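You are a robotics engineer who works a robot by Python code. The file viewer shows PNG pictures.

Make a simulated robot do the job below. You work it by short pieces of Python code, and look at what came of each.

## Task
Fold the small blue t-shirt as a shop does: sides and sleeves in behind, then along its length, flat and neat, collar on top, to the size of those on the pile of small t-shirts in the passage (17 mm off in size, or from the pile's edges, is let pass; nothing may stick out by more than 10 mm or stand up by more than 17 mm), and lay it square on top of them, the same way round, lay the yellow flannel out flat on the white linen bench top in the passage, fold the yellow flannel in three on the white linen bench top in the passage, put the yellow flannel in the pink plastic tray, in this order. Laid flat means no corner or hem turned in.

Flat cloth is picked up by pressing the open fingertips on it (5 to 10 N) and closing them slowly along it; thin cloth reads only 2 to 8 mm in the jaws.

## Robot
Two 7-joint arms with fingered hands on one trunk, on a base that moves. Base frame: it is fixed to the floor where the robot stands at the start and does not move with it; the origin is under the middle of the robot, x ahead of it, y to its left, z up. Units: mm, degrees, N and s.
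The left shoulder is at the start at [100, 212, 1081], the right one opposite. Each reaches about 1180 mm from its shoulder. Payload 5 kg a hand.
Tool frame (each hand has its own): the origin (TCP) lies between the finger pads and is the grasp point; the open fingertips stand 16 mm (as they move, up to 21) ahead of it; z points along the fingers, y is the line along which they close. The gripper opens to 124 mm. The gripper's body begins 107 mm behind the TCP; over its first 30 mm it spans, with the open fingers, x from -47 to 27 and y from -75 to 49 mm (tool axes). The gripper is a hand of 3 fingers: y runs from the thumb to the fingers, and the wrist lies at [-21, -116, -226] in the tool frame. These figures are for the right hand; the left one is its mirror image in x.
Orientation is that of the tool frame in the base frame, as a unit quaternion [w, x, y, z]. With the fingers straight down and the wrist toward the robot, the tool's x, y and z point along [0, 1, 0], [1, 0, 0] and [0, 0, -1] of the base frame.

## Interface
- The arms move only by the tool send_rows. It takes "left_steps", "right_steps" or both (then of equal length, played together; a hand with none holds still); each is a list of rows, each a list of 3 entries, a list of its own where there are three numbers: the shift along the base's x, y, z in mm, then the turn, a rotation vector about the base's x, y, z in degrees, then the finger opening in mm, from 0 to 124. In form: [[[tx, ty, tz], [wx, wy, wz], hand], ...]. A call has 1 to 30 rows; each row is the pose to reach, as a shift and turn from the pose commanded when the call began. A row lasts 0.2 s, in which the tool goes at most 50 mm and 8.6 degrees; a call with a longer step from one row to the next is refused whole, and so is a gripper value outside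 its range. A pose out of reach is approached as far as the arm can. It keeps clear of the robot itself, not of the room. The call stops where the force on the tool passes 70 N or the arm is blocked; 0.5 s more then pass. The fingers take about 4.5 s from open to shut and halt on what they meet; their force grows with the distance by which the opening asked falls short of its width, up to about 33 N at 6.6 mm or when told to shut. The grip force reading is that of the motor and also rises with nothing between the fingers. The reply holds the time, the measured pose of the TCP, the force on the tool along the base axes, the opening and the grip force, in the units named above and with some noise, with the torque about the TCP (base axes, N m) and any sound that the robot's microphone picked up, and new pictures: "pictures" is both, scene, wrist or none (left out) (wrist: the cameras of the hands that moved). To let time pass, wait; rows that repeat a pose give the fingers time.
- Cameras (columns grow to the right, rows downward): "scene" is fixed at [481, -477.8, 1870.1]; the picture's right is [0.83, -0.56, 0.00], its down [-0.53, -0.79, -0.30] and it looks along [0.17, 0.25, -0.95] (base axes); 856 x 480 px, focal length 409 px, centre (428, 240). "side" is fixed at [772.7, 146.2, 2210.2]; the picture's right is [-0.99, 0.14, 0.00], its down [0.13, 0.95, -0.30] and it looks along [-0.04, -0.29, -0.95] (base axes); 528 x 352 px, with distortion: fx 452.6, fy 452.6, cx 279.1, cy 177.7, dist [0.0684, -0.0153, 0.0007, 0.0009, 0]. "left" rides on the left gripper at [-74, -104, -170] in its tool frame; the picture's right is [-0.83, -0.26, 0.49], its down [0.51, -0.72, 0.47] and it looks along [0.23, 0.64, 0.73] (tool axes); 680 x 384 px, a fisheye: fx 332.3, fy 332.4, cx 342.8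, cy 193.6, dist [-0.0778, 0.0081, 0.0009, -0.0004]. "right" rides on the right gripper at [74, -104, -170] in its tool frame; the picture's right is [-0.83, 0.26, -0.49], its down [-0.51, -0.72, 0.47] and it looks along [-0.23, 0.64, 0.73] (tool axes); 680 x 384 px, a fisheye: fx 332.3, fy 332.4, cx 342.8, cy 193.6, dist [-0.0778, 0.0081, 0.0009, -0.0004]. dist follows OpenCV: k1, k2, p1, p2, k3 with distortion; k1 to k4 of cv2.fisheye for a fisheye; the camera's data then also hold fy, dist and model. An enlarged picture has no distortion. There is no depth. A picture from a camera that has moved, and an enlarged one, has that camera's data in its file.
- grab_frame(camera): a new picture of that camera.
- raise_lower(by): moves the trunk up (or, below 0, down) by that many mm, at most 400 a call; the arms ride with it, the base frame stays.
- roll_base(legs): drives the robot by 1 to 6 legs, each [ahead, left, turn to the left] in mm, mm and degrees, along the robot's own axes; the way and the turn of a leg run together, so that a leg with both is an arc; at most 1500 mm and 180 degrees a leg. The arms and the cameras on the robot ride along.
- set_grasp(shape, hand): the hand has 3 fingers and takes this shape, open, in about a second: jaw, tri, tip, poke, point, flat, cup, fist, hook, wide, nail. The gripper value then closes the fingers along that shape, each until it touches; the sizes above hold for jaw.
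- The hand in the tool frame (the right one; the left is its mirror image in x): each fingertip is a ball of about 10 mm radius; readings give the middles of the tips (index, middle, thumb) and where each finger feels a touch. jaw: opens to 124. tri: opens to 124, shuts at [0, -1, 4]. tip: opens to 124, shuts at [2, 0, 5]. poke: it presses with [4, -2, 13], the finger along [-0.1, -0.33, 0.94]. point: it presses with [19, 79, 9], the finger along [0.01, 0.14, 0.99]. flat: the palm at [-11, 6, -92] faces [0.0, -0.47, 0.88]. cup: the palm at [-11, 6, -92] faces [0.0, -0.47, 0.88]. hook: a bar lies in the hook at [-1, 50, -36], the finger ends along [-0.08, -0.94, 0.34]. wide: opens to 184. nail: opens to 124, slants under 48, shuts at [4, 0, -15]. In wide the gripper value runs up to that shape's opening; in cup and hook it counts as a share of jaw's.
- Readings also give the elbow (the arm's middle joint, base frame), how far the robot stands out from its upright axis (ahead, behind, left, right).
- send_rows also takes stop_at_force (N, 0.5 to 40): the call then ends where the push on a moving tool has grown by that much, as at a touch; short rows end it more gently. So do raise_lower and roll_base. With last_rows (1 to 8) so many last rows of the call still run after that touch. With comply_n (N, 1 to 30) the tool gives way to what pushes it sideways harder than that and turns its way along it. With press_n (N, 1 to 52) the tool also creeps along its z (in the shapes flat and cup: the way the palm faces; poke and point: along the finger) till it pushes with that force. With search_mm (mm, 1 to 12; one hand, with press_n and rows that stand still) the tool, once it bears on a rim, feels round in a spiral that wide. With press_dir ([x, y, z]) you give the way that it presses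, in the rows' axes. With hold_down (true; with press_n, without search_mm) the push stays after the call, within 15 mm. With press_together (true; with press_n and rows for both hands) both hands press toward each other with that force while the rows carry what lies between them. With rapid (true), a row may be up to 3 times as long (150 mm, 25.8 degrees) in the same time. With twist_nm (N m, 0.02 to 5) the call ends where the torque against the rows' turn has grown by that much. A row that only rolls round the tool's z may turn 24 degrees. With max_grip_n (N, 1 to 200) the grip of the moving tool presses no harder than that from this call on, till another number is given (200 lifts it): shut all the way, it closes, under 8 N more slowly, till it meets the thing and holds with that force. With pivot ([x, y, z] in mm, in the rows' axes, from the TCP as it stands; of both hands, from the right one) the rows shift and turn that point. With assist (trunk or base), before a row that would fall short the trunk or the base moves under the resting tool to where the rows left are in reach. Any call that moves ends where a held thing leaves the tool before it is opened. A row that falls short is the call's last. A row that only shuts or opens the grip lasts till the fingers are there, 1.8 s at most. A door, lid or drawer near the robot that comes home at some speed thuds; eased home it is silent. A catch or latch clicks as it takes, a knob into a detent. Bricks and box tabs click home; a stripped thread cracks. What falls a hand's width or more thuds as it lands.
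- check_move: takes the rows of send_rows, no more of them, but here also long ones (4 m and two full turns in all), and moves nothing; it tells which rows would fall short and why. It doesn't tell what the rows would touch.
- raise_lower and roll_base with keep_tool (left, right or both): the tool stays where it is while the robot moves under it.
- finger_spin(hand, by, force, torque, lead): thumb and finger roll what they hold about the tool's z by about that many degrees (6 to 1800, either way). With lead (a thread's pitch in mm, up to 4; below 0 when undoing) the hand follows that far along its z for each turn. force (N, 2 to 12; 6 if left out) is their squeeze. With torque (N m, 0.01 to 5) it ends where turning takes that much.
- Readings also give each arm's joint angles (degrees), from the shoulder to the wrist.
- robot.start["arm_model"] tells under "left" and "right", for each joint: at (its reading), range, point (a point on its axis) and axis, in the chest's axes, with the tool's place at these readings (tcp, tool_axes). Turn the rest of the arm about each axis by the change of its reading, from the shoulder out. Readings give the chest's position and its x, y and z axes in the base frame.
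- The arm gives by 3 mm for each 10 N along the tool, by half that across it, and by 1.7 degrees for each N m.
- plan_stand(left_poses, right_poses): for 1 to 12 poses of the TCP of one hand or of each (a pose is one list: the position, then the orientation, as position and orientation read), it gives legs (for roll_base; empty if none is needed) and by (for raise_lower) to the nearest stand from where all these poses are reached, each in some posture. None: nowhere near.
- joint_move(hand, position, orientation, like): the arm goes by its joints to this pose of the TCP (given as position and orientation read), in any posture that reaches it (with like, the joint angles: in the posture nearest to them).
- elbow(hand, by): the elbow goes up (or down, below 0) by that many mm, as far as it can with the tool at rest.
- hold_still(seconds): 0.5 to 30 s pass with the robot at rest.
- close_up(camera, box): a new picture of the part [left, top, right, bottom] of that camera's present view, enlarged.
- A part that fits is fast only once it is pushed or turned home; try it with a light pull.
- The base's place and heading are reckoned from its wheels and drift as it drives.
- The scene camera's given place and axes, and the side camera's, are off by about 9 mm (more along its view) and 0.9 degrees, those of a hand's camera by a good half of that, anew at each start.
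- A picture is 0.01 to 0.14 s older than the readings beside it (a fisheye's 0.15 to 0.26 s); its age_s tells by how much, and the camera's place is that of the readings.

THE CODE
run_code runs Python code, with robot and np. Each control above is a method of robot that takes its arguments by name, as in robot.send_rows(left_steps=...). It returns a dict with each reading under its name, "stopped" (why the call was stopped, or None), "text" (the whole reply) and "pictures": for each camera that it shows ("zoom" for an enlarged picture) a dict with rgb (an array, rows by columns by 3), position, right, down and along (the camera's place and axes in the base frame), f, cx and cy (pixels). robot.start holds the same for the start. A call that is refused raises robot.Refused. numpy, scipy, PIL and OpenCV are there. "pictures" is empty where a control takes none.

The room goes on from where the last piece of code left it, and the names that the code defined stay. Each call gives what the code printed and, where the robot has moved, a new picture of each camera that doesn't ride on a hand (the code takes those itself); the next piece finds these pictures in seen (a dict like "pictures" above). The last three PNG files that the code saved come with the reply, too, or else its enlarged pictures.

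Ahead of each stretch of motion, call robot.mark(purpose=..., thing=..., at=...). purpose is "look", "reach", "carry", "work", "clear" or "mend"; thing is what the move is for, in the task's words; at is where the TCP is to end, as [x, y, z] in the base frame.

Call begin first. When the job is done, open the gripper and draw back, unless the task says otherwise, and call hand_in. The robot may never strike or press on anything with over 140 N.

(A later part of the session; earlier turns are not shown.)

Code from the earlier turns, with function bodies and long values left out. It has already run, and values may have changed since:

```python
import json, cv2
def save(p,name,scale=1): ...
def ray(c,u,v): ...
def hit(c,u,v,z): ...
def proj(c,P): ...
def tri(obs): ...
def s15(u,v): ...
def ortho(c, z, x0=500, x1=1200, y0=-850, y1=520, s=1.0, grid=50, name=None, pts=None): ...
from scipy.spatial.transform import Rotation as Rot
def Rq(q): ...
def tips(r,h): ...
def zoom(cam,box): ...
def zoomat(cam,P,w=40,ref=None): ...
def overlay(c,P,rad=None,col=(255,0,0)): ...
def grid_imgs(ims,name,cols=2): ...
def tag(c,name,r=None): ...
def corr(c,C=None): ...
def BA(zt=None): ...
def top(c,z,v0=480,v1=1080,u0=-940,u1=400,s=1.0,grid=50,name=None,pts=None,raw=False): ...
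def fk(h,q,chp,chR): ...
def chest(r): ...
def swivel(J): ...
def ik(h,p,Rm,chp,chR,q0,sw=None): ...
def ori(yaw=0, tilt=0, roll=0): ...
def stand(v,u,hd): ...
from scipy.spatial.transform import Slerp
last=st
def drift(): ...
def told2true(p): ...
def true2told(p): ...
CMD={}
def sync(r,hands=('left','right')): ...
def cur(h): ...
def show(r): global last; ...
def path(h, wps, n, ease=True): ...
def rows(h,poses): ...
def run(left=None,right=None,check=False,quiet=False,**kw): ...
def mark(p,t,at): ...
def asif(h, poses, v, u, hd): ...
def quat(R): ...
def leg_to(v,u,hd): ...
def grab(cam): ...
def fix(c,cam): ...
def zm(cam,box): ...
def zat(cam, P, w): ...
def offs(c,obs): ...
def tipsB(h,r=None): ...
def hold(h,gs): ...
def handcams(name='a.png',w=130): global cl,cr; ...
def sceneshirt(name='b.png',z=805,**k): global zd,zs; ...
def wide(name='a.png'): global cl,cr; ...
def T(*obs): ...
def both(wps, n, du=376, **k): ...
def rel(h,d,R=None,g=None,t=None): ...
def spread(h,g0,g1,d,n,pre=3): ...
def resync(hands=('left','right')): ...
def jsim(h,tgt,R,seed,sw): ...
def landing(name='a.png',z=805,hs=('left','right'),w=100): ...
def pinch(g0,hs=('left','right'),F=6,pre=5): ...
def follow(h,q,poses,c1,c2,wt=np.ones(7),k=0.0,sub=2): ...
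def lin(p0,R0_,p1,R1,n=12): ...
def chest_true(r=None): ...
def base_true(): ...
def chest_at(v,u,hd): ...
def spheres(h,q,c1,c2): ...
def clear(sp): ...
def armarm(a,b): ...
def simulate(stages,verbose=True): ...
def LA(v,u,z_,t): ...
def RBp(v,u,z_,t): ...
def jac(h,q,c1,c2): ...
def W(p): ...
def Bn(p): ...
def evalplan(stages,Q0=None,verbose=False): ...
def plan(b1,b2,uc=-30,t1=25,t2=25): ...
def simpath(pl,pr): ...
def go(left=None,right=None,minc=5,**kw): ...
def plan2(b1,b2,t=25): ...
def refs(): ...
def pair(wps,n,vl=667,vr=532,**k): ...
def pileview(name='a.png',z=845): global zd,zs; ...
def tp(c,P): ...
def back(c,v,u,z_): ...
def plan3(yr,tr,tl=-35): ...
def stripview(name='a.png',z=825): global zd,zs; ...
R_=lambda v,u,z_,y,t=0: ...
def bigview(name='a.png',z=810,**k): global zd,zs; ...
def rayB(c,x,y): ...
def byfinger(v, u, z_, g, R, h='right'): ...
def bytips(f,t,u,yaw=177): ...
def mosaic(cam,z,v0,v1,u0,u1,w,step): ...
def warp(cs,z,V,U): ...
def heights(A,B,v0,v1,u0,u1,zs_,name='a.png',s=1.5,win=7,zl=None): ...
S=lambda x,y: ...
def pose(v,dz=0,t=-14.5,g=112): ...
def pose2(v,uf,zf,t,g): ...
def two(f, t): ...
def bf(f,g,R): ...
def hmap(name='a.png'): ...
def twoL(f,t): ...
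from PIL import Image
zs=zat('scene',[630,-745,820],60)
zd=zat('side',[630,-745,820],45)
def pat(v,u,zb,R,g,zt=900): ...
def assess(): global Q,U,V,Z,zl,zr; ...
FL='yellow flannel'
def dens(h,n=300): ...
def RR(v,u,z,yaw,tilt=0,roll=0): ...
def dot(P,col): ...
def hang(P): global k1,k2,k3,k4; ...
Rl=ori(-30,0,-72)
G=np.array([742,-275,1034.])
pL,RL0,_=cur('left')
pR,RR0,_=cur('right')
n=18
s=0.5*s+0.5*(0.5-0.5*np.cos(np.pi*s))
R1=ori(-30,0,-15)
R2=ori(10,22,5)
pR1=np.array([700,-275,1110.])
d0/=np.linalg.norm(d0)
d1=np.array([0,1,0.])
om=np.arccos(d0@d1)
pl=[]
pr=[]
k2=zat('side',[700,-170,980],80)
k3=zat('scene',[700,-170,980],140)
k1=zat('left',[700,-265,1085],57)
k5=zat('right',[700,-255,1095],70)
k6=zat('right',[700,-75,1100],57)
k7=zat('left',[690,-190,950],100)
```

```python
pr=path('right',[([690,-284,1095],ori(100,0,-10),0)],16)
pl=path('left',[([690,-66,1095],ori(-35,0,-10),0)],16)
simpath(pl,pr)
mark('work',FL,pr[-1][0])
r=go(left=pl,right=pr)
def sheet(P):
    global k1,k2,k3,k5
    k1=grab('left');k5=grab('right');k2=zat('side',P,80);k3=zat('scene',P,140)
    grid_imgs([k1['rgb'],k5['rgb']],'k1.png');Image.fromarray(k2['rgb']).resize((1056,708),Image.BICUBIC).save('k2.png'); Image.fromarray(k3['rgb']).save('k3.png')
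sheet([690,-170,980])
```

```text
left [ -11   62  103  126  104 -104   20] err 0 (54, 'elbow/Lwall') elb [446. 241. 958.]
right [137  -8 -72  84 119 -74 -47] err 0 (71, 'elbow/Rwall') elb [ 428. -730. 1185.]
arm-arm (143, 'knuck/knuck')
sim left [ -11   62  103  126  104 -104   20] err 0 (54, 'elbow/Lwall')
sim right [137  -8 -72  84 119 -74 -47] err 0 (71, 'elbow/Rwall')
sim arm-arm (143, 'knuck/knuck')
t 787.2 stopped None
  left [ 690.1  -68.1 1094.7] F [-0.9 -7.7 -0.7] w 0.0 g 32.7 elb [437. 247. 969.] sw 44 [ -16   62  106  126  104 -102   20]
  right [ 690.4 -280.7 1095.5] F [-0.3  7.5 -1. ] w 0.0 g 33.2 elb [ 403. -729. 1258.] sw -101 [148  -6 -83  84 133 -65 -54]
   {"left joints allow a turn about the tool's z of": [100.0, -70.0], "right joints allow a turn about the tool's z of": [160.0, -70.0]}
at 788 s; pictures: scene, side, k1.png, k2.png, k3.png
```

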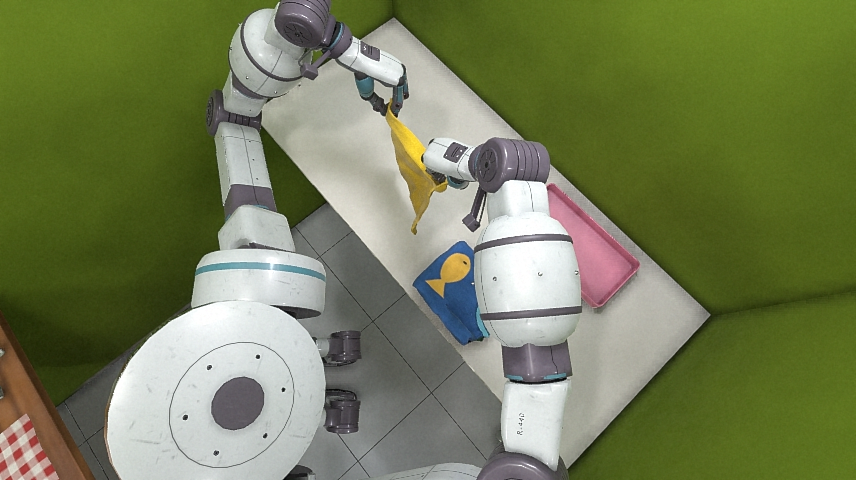

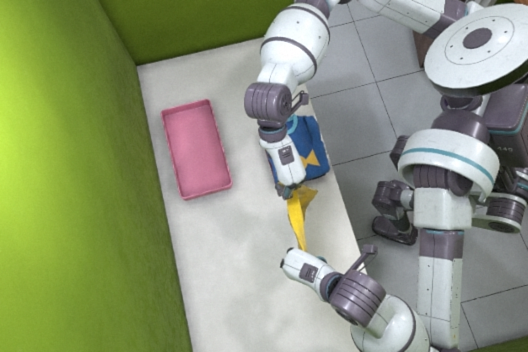

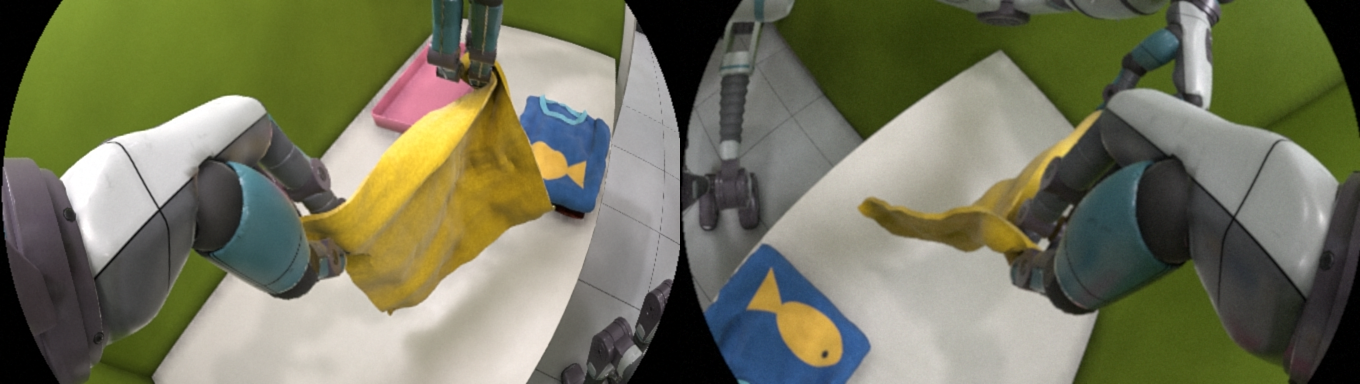

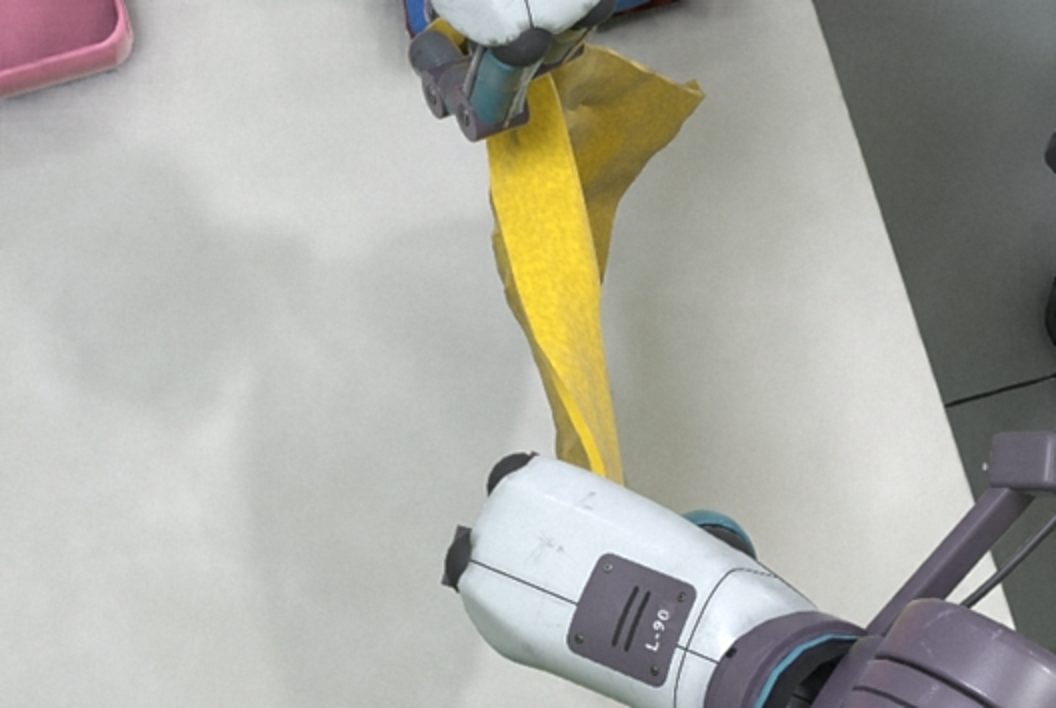

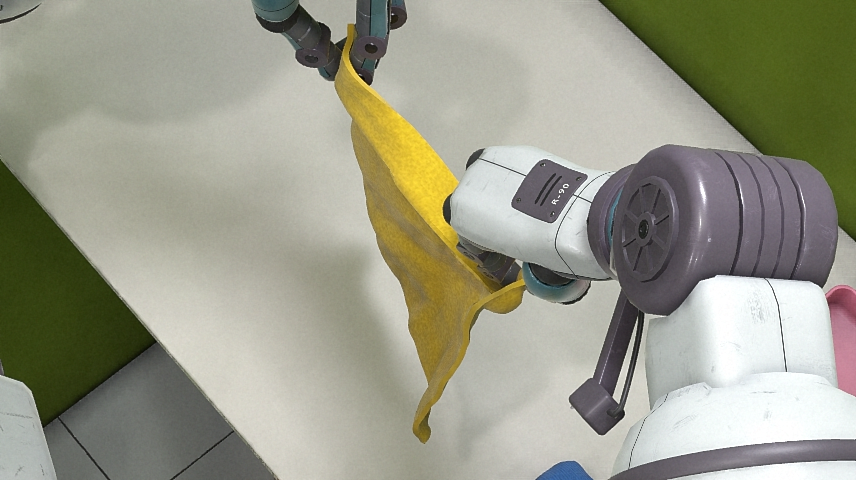

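```python
sync(last,('left','right'));CMD['left'][2]=0.;CMD['right'][2]=0.
wp=[(650,1075,0.8),(640,1040,1.3),(665,1012,1.8),(715,972,2.5),(770,920,3.3),(822,866,4.1),(858,834,4.8),(872,826,5.3)]
pl=path('left',[([v,-52,z],ori(-45,0,-8),0,t) for v,z,t in wp],28)
pr=path('right',[([v,-256,z-3],ori(100-15*t/5.3,0,-10-10*t/5.3),0,t) for v,z,t in wp],28)
simpath(pl,pr)
mark('work',FL,pl[-1][0])
r=go(left=pl,right=pr)
sheet([760,-150,820])
```

```text
left [-11  59  65 107  91 -74 -14] err 0 (47, 'elbow/Lwall') elb [436. 233. 922.]
right [ 132  -20 -102   66  116  -41  -56] err 0 (56, 'thumb/tray') elb [ 471. -648. 1115.]
arm-arm (121, 'knuck/knuck')
sim left [-11  59  65 107  91 -74 -14] err 0 (47, 'elbow/Lwall')
sim right [ 132  -20 -102   66  116  -41  -56] err 0 (56, 'thumb/tray')
sim arm-arm (121, 'knuck/knuck')
t 793.8 stopped None
  left [872.6 -50.7 826.3] F [-0.4 -2.6 -0.2] w 0.0 g 32.5 elb [435. 236. 929.] sw 67 [-13  59  66 107  92 -73 -14]
  right [ 872.1 -258.4  822.1] F [-0.5  2.9 -0.9] w 0.0 g 32.9 elb [ 469. -655. 1057.] sw -89 [123 -19 -92  66 101 -49 -52]
   {"left joints allow a turn about the tool's z of": [120.0, -130.0], "right joints allow a turn about the tool's z of": [20.0, -10.0]}
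at 794 s; pictures: scene, side, k1.png, k2.png, k3.png
```

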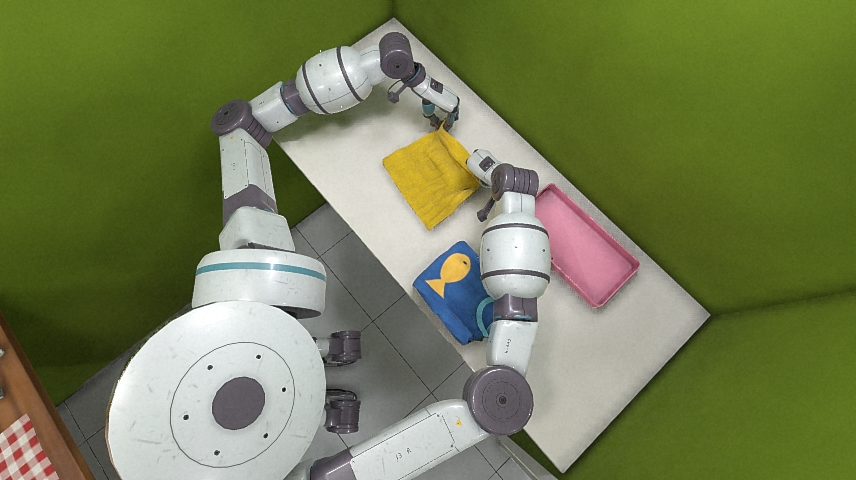

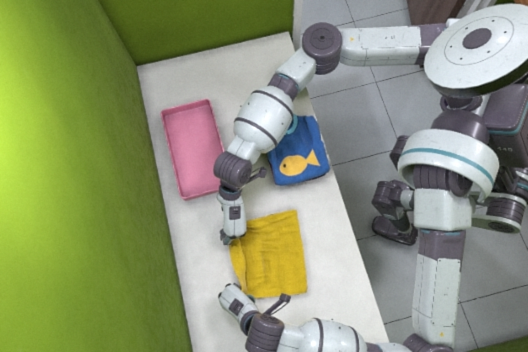

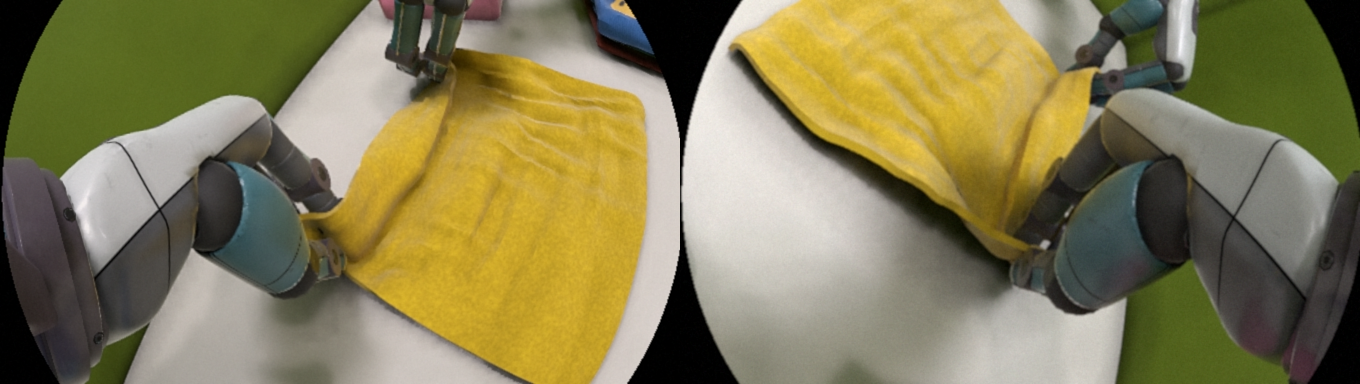

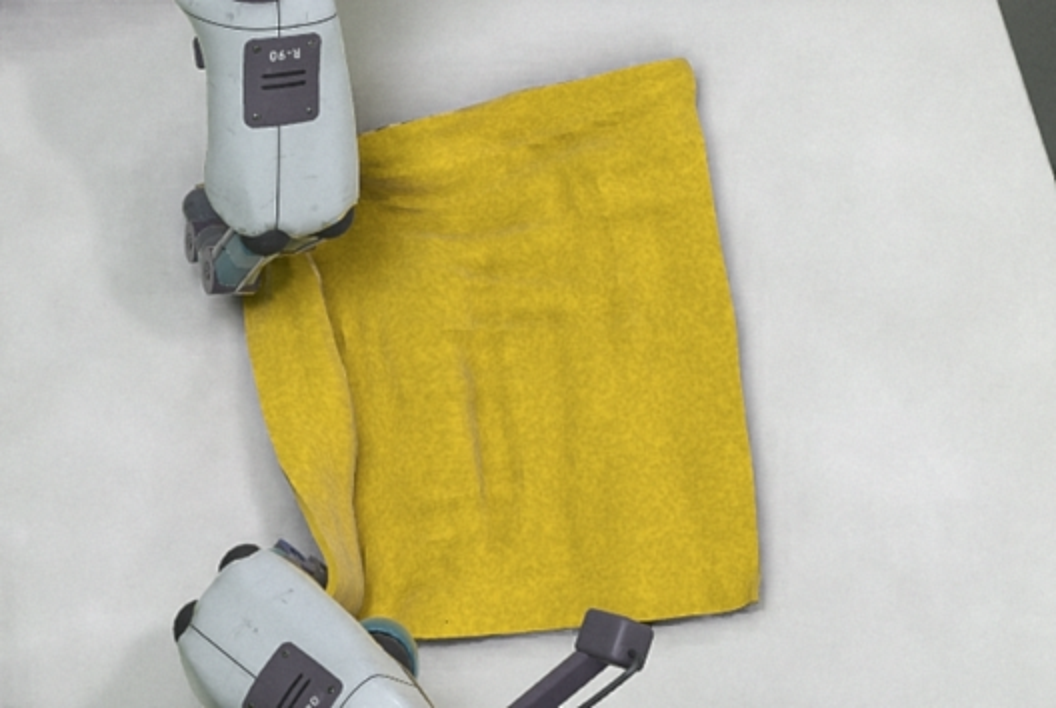

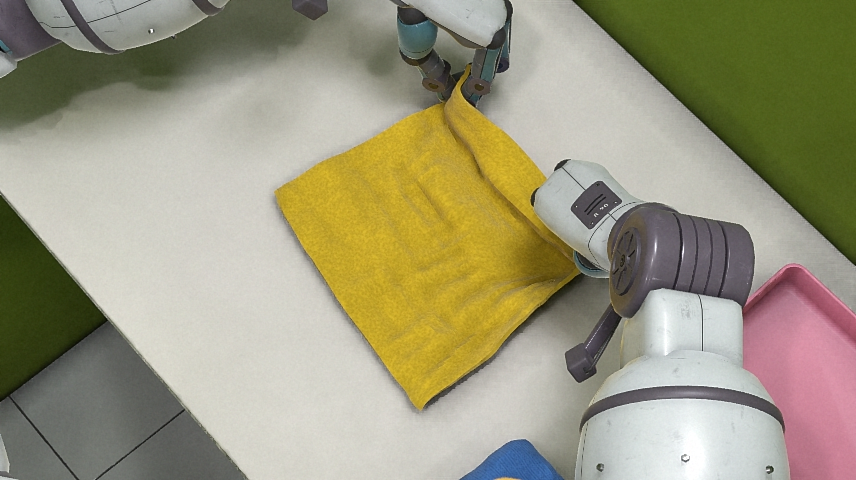

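```python
pL,RL0,_=cur('left');pR,RR0,_=cur('right')
yl=Bn(W(pL)+RL0.apply([0,1,0]))-pL; yr=Bn(W(pR)+RR0.apply([0,1,0]))-pR
gs=[8,16,24,32,40,48]
pl=[(pL+yl*g*0.6+np.array([0,0,g*0.06]),RL0,g) for g in gs]; pr=[(pR-yr*g*0.55+np.array([0,0,g*0.06]),RR0,g) for g in gs]
a=pl[-1][0];b=pr[-1][0]
for d,e in((14,0.03),(34,0.1),(58,0.3),(80,0.6),(95,0.85),(100,1)):
    pl.append((a+np.array([-20*e,70*e,d]),RL0,48.)); pr.append((b+np.array([-50*e,-60*e,d*1.1]),RR0,48.))
simpath(pl,pr)
mark('clear',FL,pl[-1][0])
r=go(left=pl,right=pr)
def flview(z=805,name='b.png',P=(770,-150)):
    global zs,zd
    zs=zat('scene',[P[0],P[1],z],125);zd=zat('side',[P[0],P[1],z],80)
    grid_imgs([top(c,z,v0=P[0]-180,v1=P[0]+180,u0=P[1]-180,u1=P[1]+180,s=1.9,grid=20) for c in(zd,zs)],name)
flview()
grid_imgs([zat('left',[790,-150,805],170)['rgb'],zat('right',[790,-150,805],170)['rgb']],'k1.png')
```

```text
left [-12  62  78 103  95 -86 -16] err 0 (60, 'elbow/Lwall') elb [453. 235. 945.]
right [131  -6 -86  81 104 -54 -48] err 0 (41, 'thumb/tray') elb [ 428. -752. 1119.]
arm-arm (125, 'knuck/knuck')
sim left [-12  62  78 103  95 -86 -16] err 0 (60, 'elbow/Lwall')
sim right [131  -6 -86  81 104 -54 -48] err 0 (41, 'thumb/tray')
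sim arm-arm (125, 'knuck/knuck')
t 796.6 stopped None
  left [ 8.721e+02 -1.000e-01  9.297e+02] F [-0.5  0.9  0.1] w 49.0 g 0.2 elb [452. 234. 945.] sw 58 [-11  61  78 102  95 -86 -16]
  right [ 819.1 -345.3  935.4] F [-0.3  0.2 -1.4] w 46.4 g 0.2 elb [ 427. -751. 1121.] sw -90 [130  -6 -86  80 104 -55 -48]
   {"left joints allow a turn about the tool's z of": [80.0, -110.0], "right joints allow a turn about the tool's z of": [160.0, -60.0]}
at 797 s; pictures: scene, side, b.png, k1.png
```

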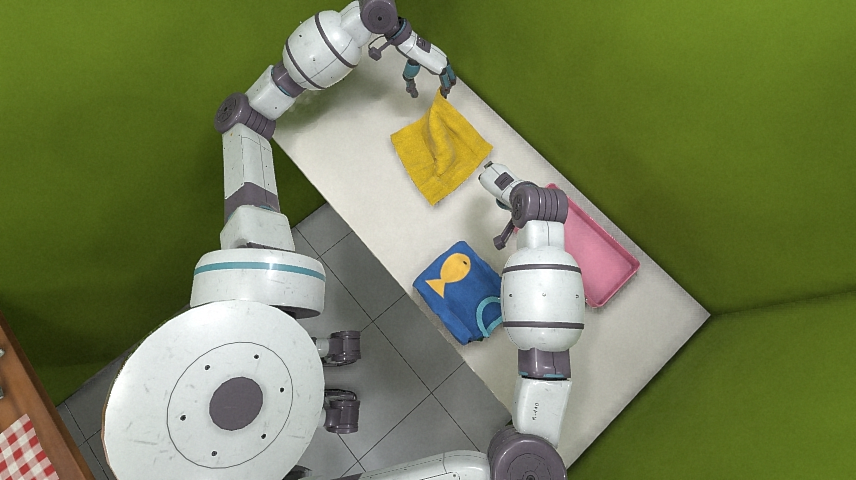

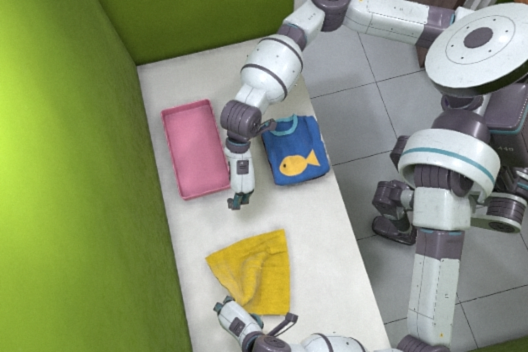

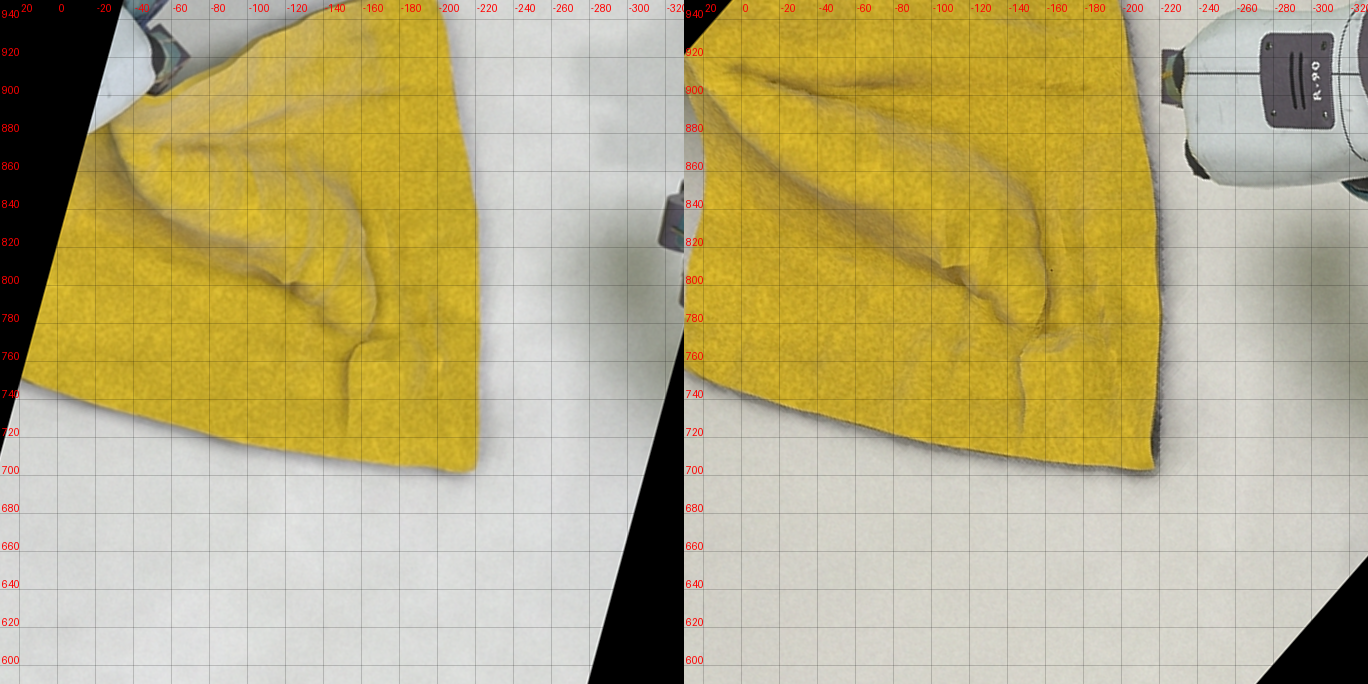

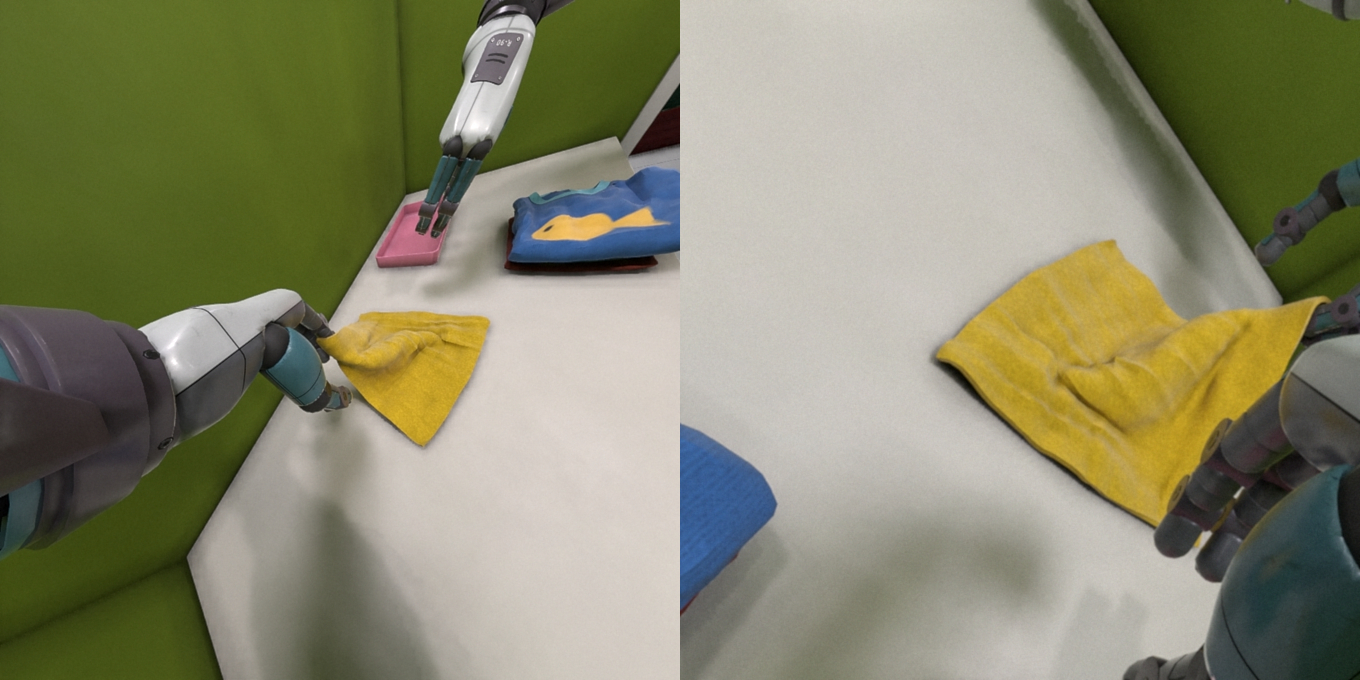

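```python
print(tipsB('left').round()); print([ (k,v) for k,v in last.items() if 'touch' in k]); print(last['text'][:700])
P=[893,-25,915]
grid_imgs([zat('left',P,57)['rgb'],zat('right',P,57)['rgb'],zat('scene',P,60)['rgb'],cv2.resize(zat('side',P,44)['rgb'],None,fx=1.6,fy=1.6)],'k1.png')
```

```text
[[890. -30. 926.]
 [906. -15. 922.]
 [846.  24. 926.]]
[]
clock: 796.6
left_position: [870.9, 108.4, 929.7]
left_orientation: [0.031, 0.896, 0.438, -0.064]
left_contact_force: [-0.6, 0.8, 0.1]
left_moment: [-0.1, -0.08, 0.02]
left_grip_width: 49.0
left_grip_force: 0.2
left_shape: jaw
left_fingertips: [[-8.3, 33.8, 5.3], [14.3, 34.3, 5.6], [-0.8, -35.4, 3.9]]
left_joint angles: [-11.3, 61.4, 77.7, 102.5, 95.0, -86.2, -15.8]
left_elbow: [425.0, 287.8, 945.1]
right_position: [861.6, -240.7, 935.4]
right_orientation: [0.173, -0.018, 0.985, -0.001]
right_contact_force: [-0.3, 0.2, -1.4]
right_moment: [0.1, -0.1, -0.05]
right_grip_width: 46.4
right_grip_force: 0.2
right_shape: jaw
right_fingertips: [[8.0, 32.5, 4.8], [-15.3, 34.2, 5.7], [-0.2, -34.4, 4.0
at 797 s; pictures: k1.png
```

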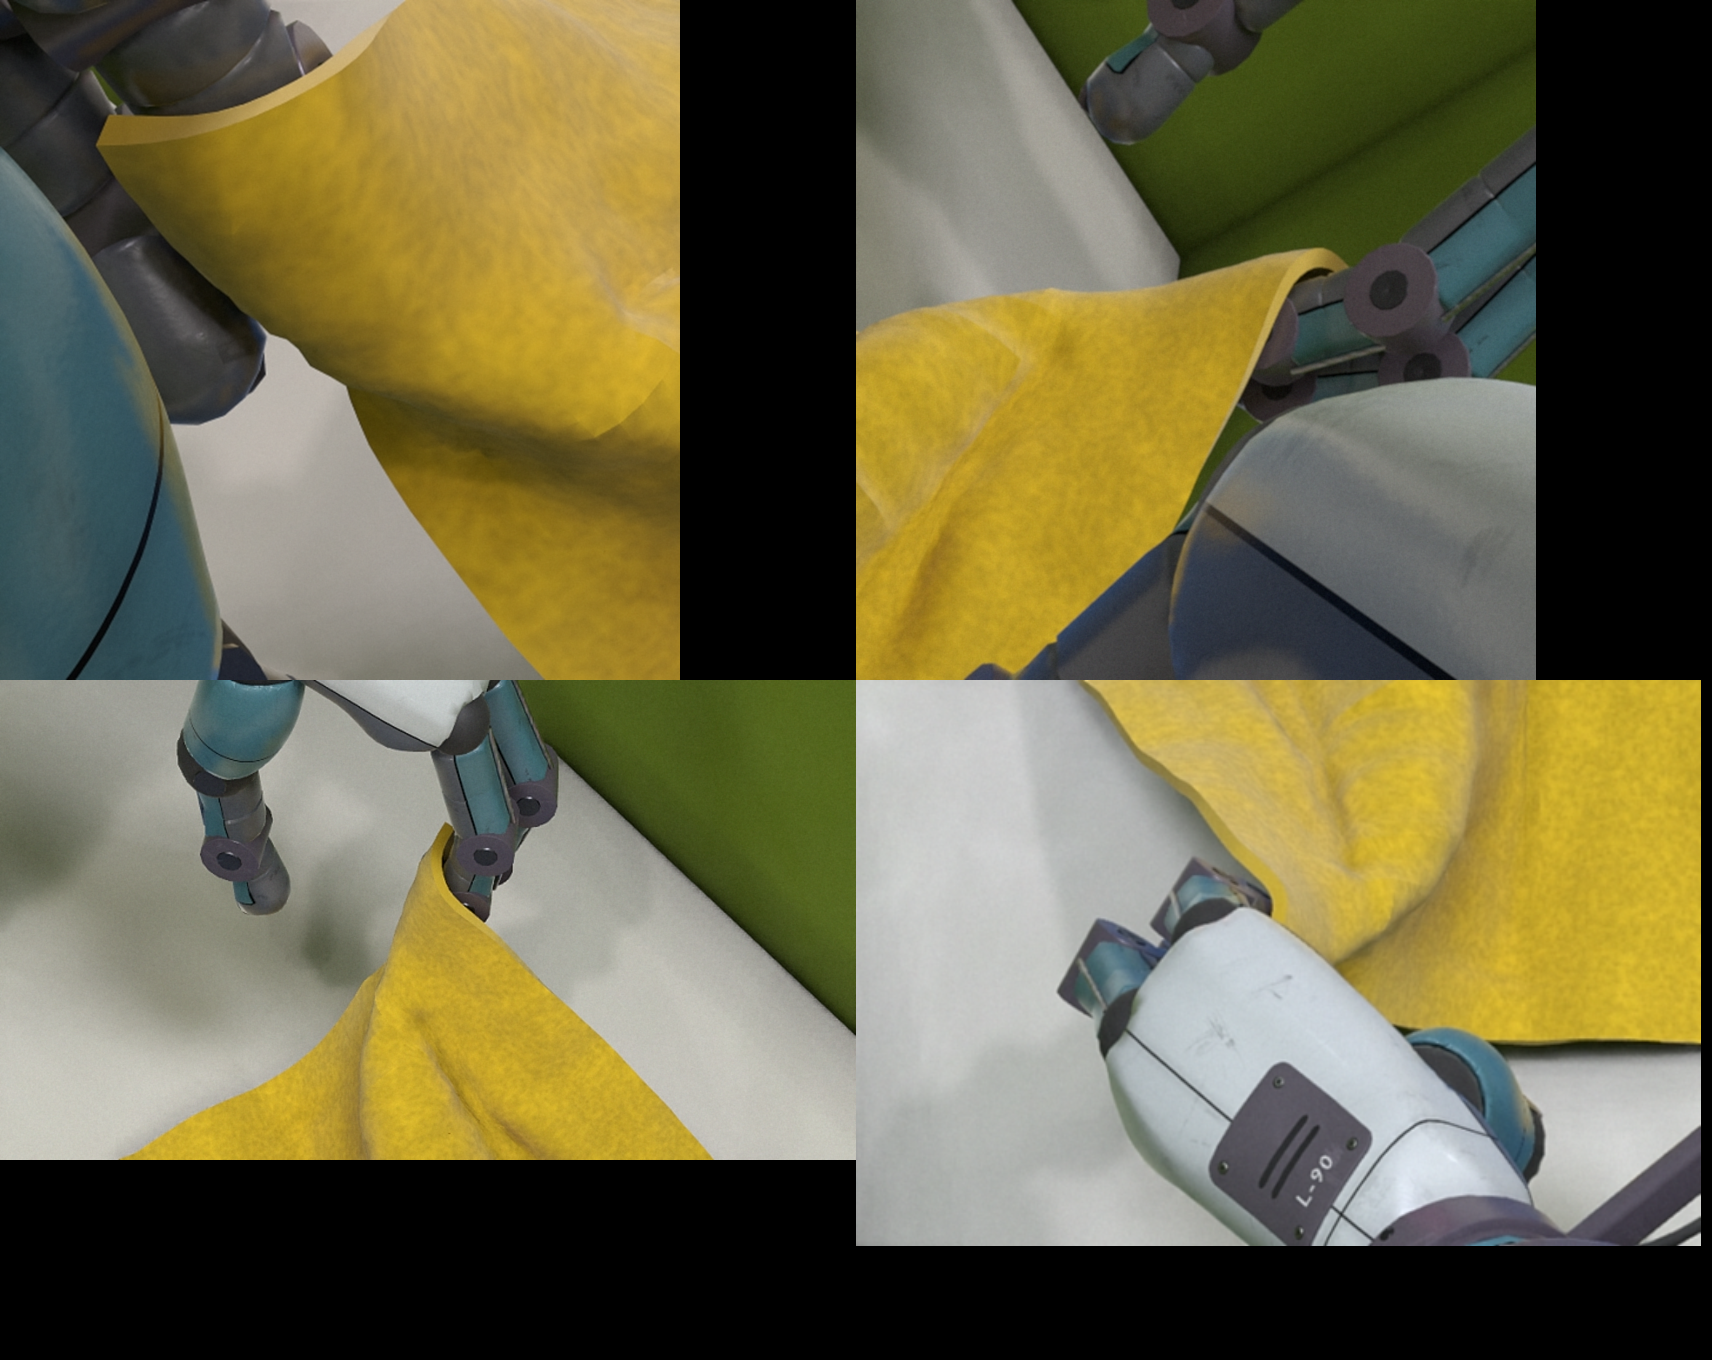

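```python
for yaw in (95,110,125):
    print(yaw,evalplan([dict(right=RR(748,-168,860,yaw,1,0)),dict(right=RR(748,-168,816,yaw,1,0),n=2),dict(right=RR(665,-232,816,yaw-6,1,0),left=RR(850,-20,828,-45,0,-8),n=4)],verbose=(yaw==110))[:2])
flview(P=(830,-90))
```

```text
95 ((59, ' left elbow/Lwall'), 15)
 arm-arm (179, 'knuck/knuck')
     l [-11  61  78 102  95 -86 -16] err 0 (61, 'elbow/Lwall') elb [452 234 945]
     r [122 -22 -85  68 116 -75 -62] err 43 (112, 'elbow/Rwall') elb [ 475 -629 1053]
 arm-arm (195, 'knuck/knuck')
     l [-11  61  78 102  95 -86 -16] err 0 (61, 'elbow/Lwall') elb [452 234 945]
     r [120 -22 -88  68 116 -73 -64] err 43 (78, 'knuck/bench') elb [ 474 -628 1035]
 arm-arm (182, 'knuck/knuck')
     l [-12  55  69 108  91 -77 -17] err 0 (59, 'elbow/Lwall') elb [407 236 910]
     r [120 -13 -90  85 113 -65 -52] err 15 (67, 'thumb/pile') elb [ 451 -699 1037]
110 ((59, ' left elbow/Lwall'), 43)
125 ((59, ' left elbow/Lwall'), 73)
at 797 s; pictures: b.png
```

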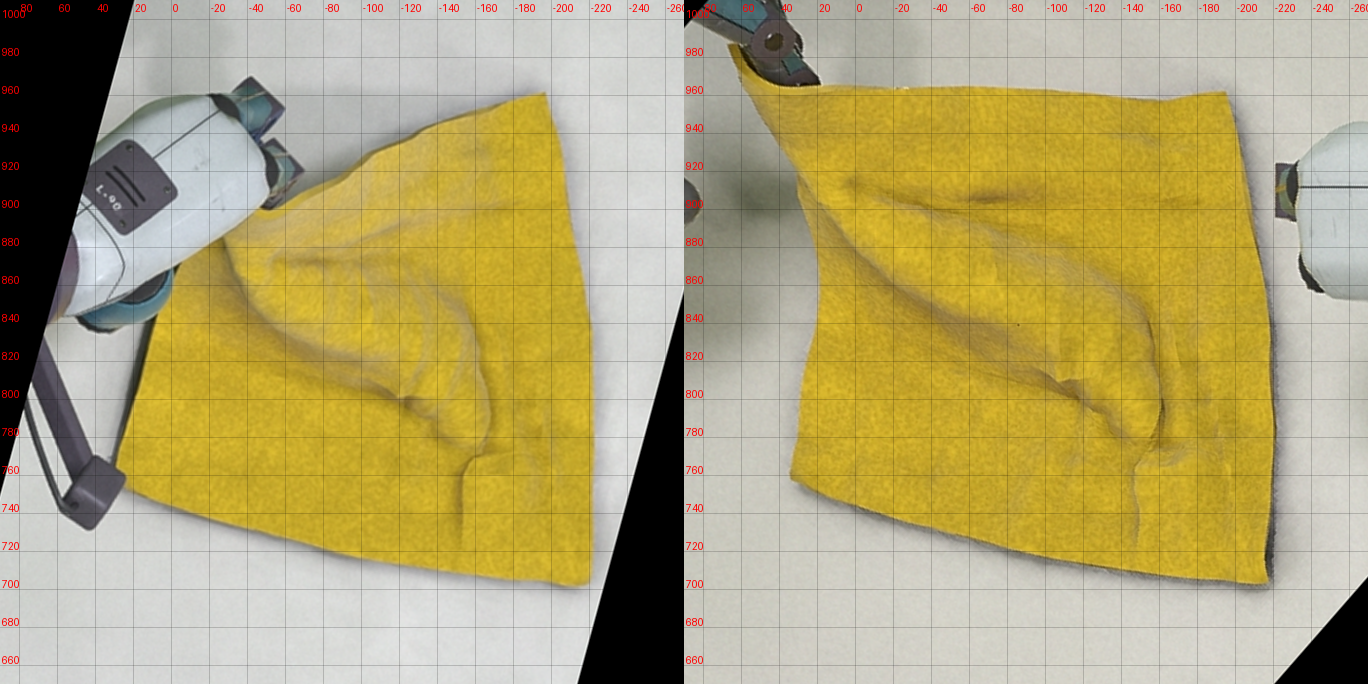

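```python
pL,RL0,_=cur('left')
Rr=ori(68,1,0)
pl=path('left',[([895,12,885],RL0,49),([927,28,828],RL0,56)],14)
pr=path('right',[([765,-235,890],ori(74,1,-8),36),([733,-176,845],Rr,32),([732,-175,822],Rr,32)],14)
simpath(pl,pr)
mark('mend',FL,[732,-175,816])
r=go(left=pl,right=pr)
flview(P=(830,-90))
```

```text
left [-10  62  66  92  95 -76 -26] err 0 (59, 'knuck/back') elb [461. 228. 939.]
right [128 -18 -97  84  98 -45  -9] err 0 (78, 'knuck/bench') elb [ 467. -663. 1097.]
arm-arm (189, 'cam/knuck')
sim left [-10  62  66  92  95 -76 -26] err 0 (59, 'knuck/back')
sim right [128 -18 -97  84  98 -45  -9] err 0 (78, 'knuck/bench')
sim arm-arm (189, 'cam/knuck')
t 800.1 stopped None
  left [927.3  28.4 827.6] F [-0.9  0.3  0.1] w 54.5 g 0.0 elb [462. 229. 939.] sw 66 [-10  62  66  92  95 -76 -26]
  right [ 732.5 -174.5  821.7] F [-1.   0.4 -1.1] w 32.1 g 0.1 elb [ 467. -664. 1058.] sw -89 [123 -18 -92  84  93 -51  -8]
   {"left joints allow a turn about the tool's z of": [140.0, -140.0], "right joints allow a turn about the tool's z of": [70.0, -30.0]}
at 800 s; pictures: scene, side, b.png
```

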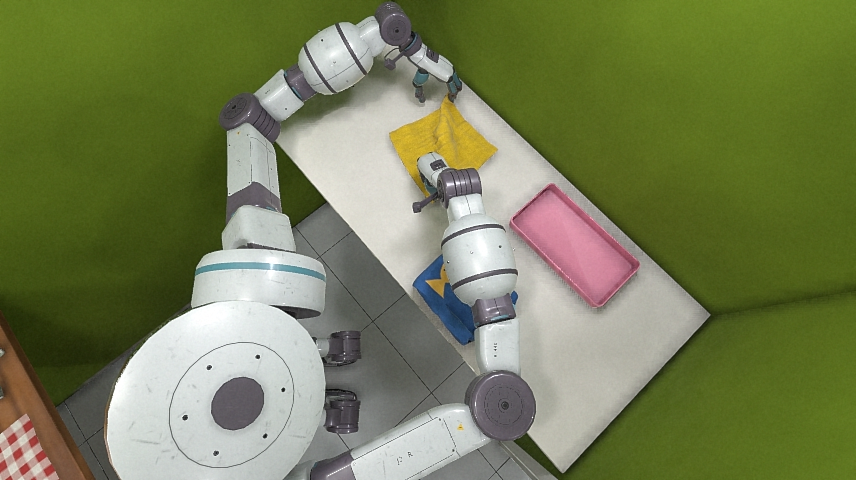

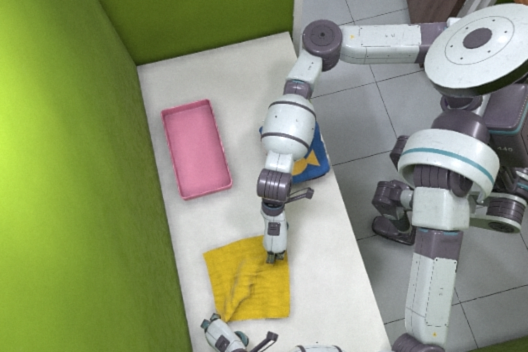

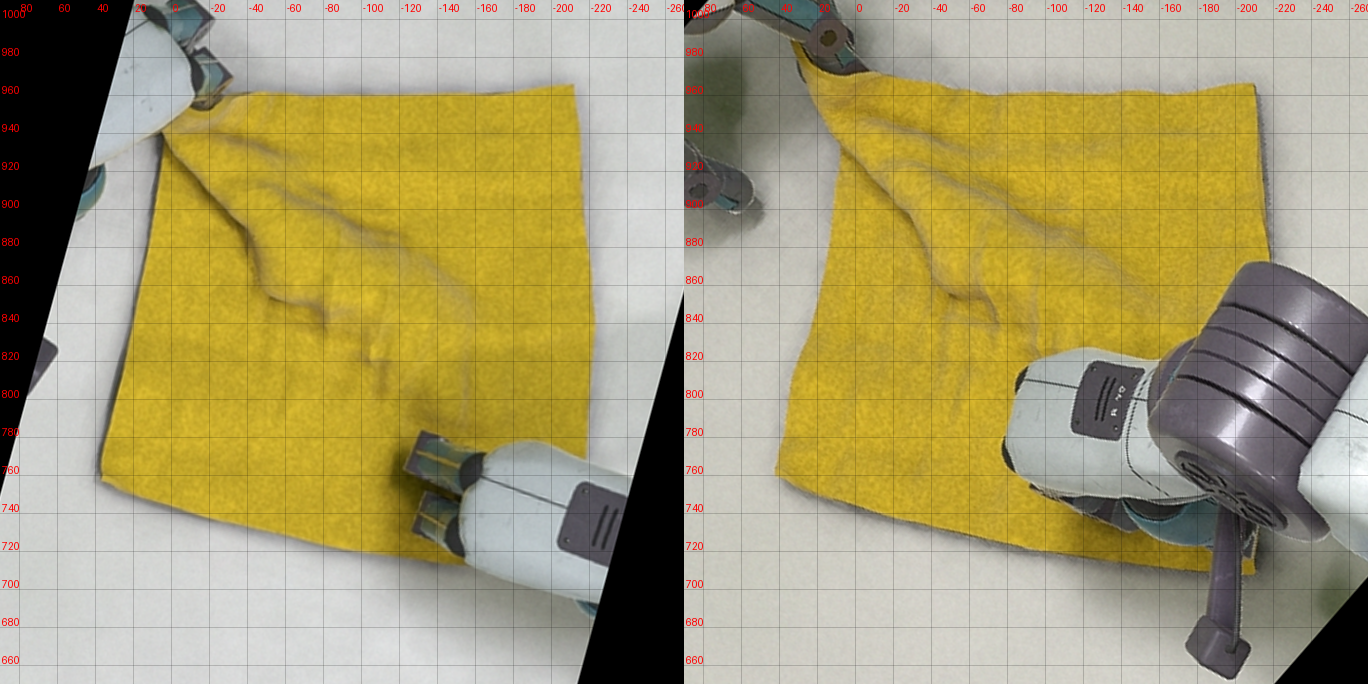

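```python
p,R,g=cur('right')
ps=[(p,R,g)]*5+path('right',[(p+np.array([-84,-58,0]),ori(63,1,0),g)],14)+[(p+np.array([-84,-58,0]),ori(63,1,0),g)]
simpath([cur('left')]*len(ps),ps)
mark('mend',FL,p+np.array([-84,-58,-6]))
r=run(right=ps,press_n=3)
flview(P=(780,-130))
```

```text
left [-11  62  66  92  95 -76 -26] err 0 (59, 'knuck/back') elb [461. 229. 939.]
right [126  -6 -94 103  83 -48  10] err 0 (73, 'thumb/pile') elb [ 430. -751. 1079.]
arm-arm (197, 'cam/knuck')
t 804.6 stopped None
  left [927.1  27.9 827.5] F [-0.5  0.5  0.2] w 55.1 g 0.1 elb [461. 229. 940.] sw 66 [-10  62  66  92  95 -76 -26]
  right [ 649.  -232.3  817. ] F [0.3 0.2 3.1] w 31.9 g 0.1 elb [ 430. -750. 1065.] sw -91 [124  -7 -94 103  82 -50   8]
   {"right joints allow a turn about the tool's z of": [100.0, -80.0]}
at 805 s; pictures: scene, side, b.png
```

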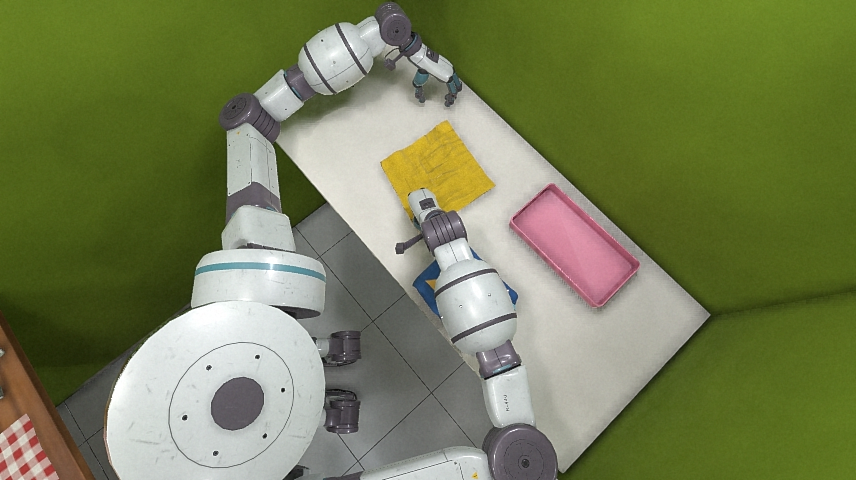

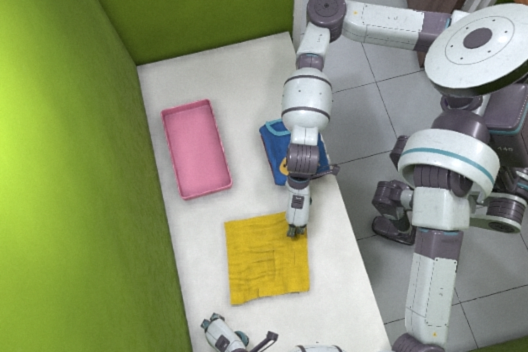

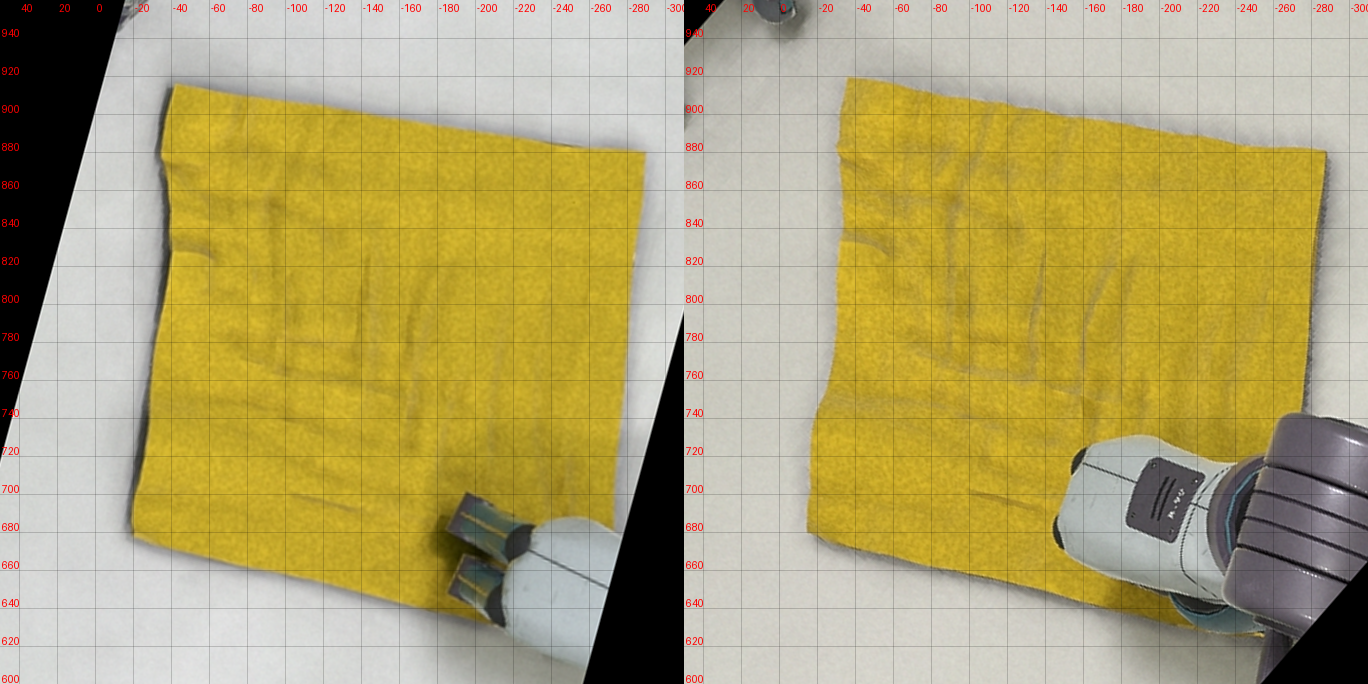

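```python
p,R,g=cur('right');pL,RL0,gl=cur('left')
Rl=ori(-75,1,0)
pr=path('right',[(p+np.array([0,0,25]),R,g,0.8),([640,-275,905],ori(60,1,0),44,3)],14)
pl=path('left',[([880,35,862],ori(-52,0,-6),50,1.0),([730,-25,865],ori(-72,1,0),34,2.6),([700,-58,850],Rl,30,3.2)],14)
simpath(pl,pr)
mark('work',FL,[700,-58,822])
r=go(left=pl,right=pr)
flview(P=(770,-150))
grid_imgs([zat('left',[790,-120,805],170)['rgb'],zat('right',[790,-120,805],150)['rgb']],'k1.png')
```

```text
left [-14  45  76 126 101 -89 -38] err 0 (55, 'elbow/Lwall') elb [334. 237. 874.]
right [130  -1 -87 107  88 -54  11] err 0 (61, 'elbow/Rwall') elb [ 405. -788. 1114.]
arm-arm (138, 'knuck/knuck')
sim left [-14  45  76 126 101 -89 -38] err 0 (55, 'elbow/Lwall')
sim right [130  -1 -87 107  88 -54  11] err 0 (61, 'elbow/Rwall')
sim arm-arm (138, 'knuck/knuck')
t 807.8 stopped None
  left [699.7 -59.2 850.6] F [ 0.1  0.5 -0.2] w 28.7 g 0.1 elb [335. 236. 873.] sw 59 [-13  45  75 126 101 -89 -38]
  right [ 639.3 -275.3  902.4] F [-1.  -0.4 -1.3] w 42.4 g 0.2 elb [ 406. -787. 1098.] sw -89 [128  -1 -86 108  86 -56  11]
   {"left joints allow a turn about the tool's z of": [120.0, -60.0], "right joints allow a turn about the tool's z of": [120.0, -110.0]}
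at 808 s; pictures: scene, side, b.png, k1.png
```

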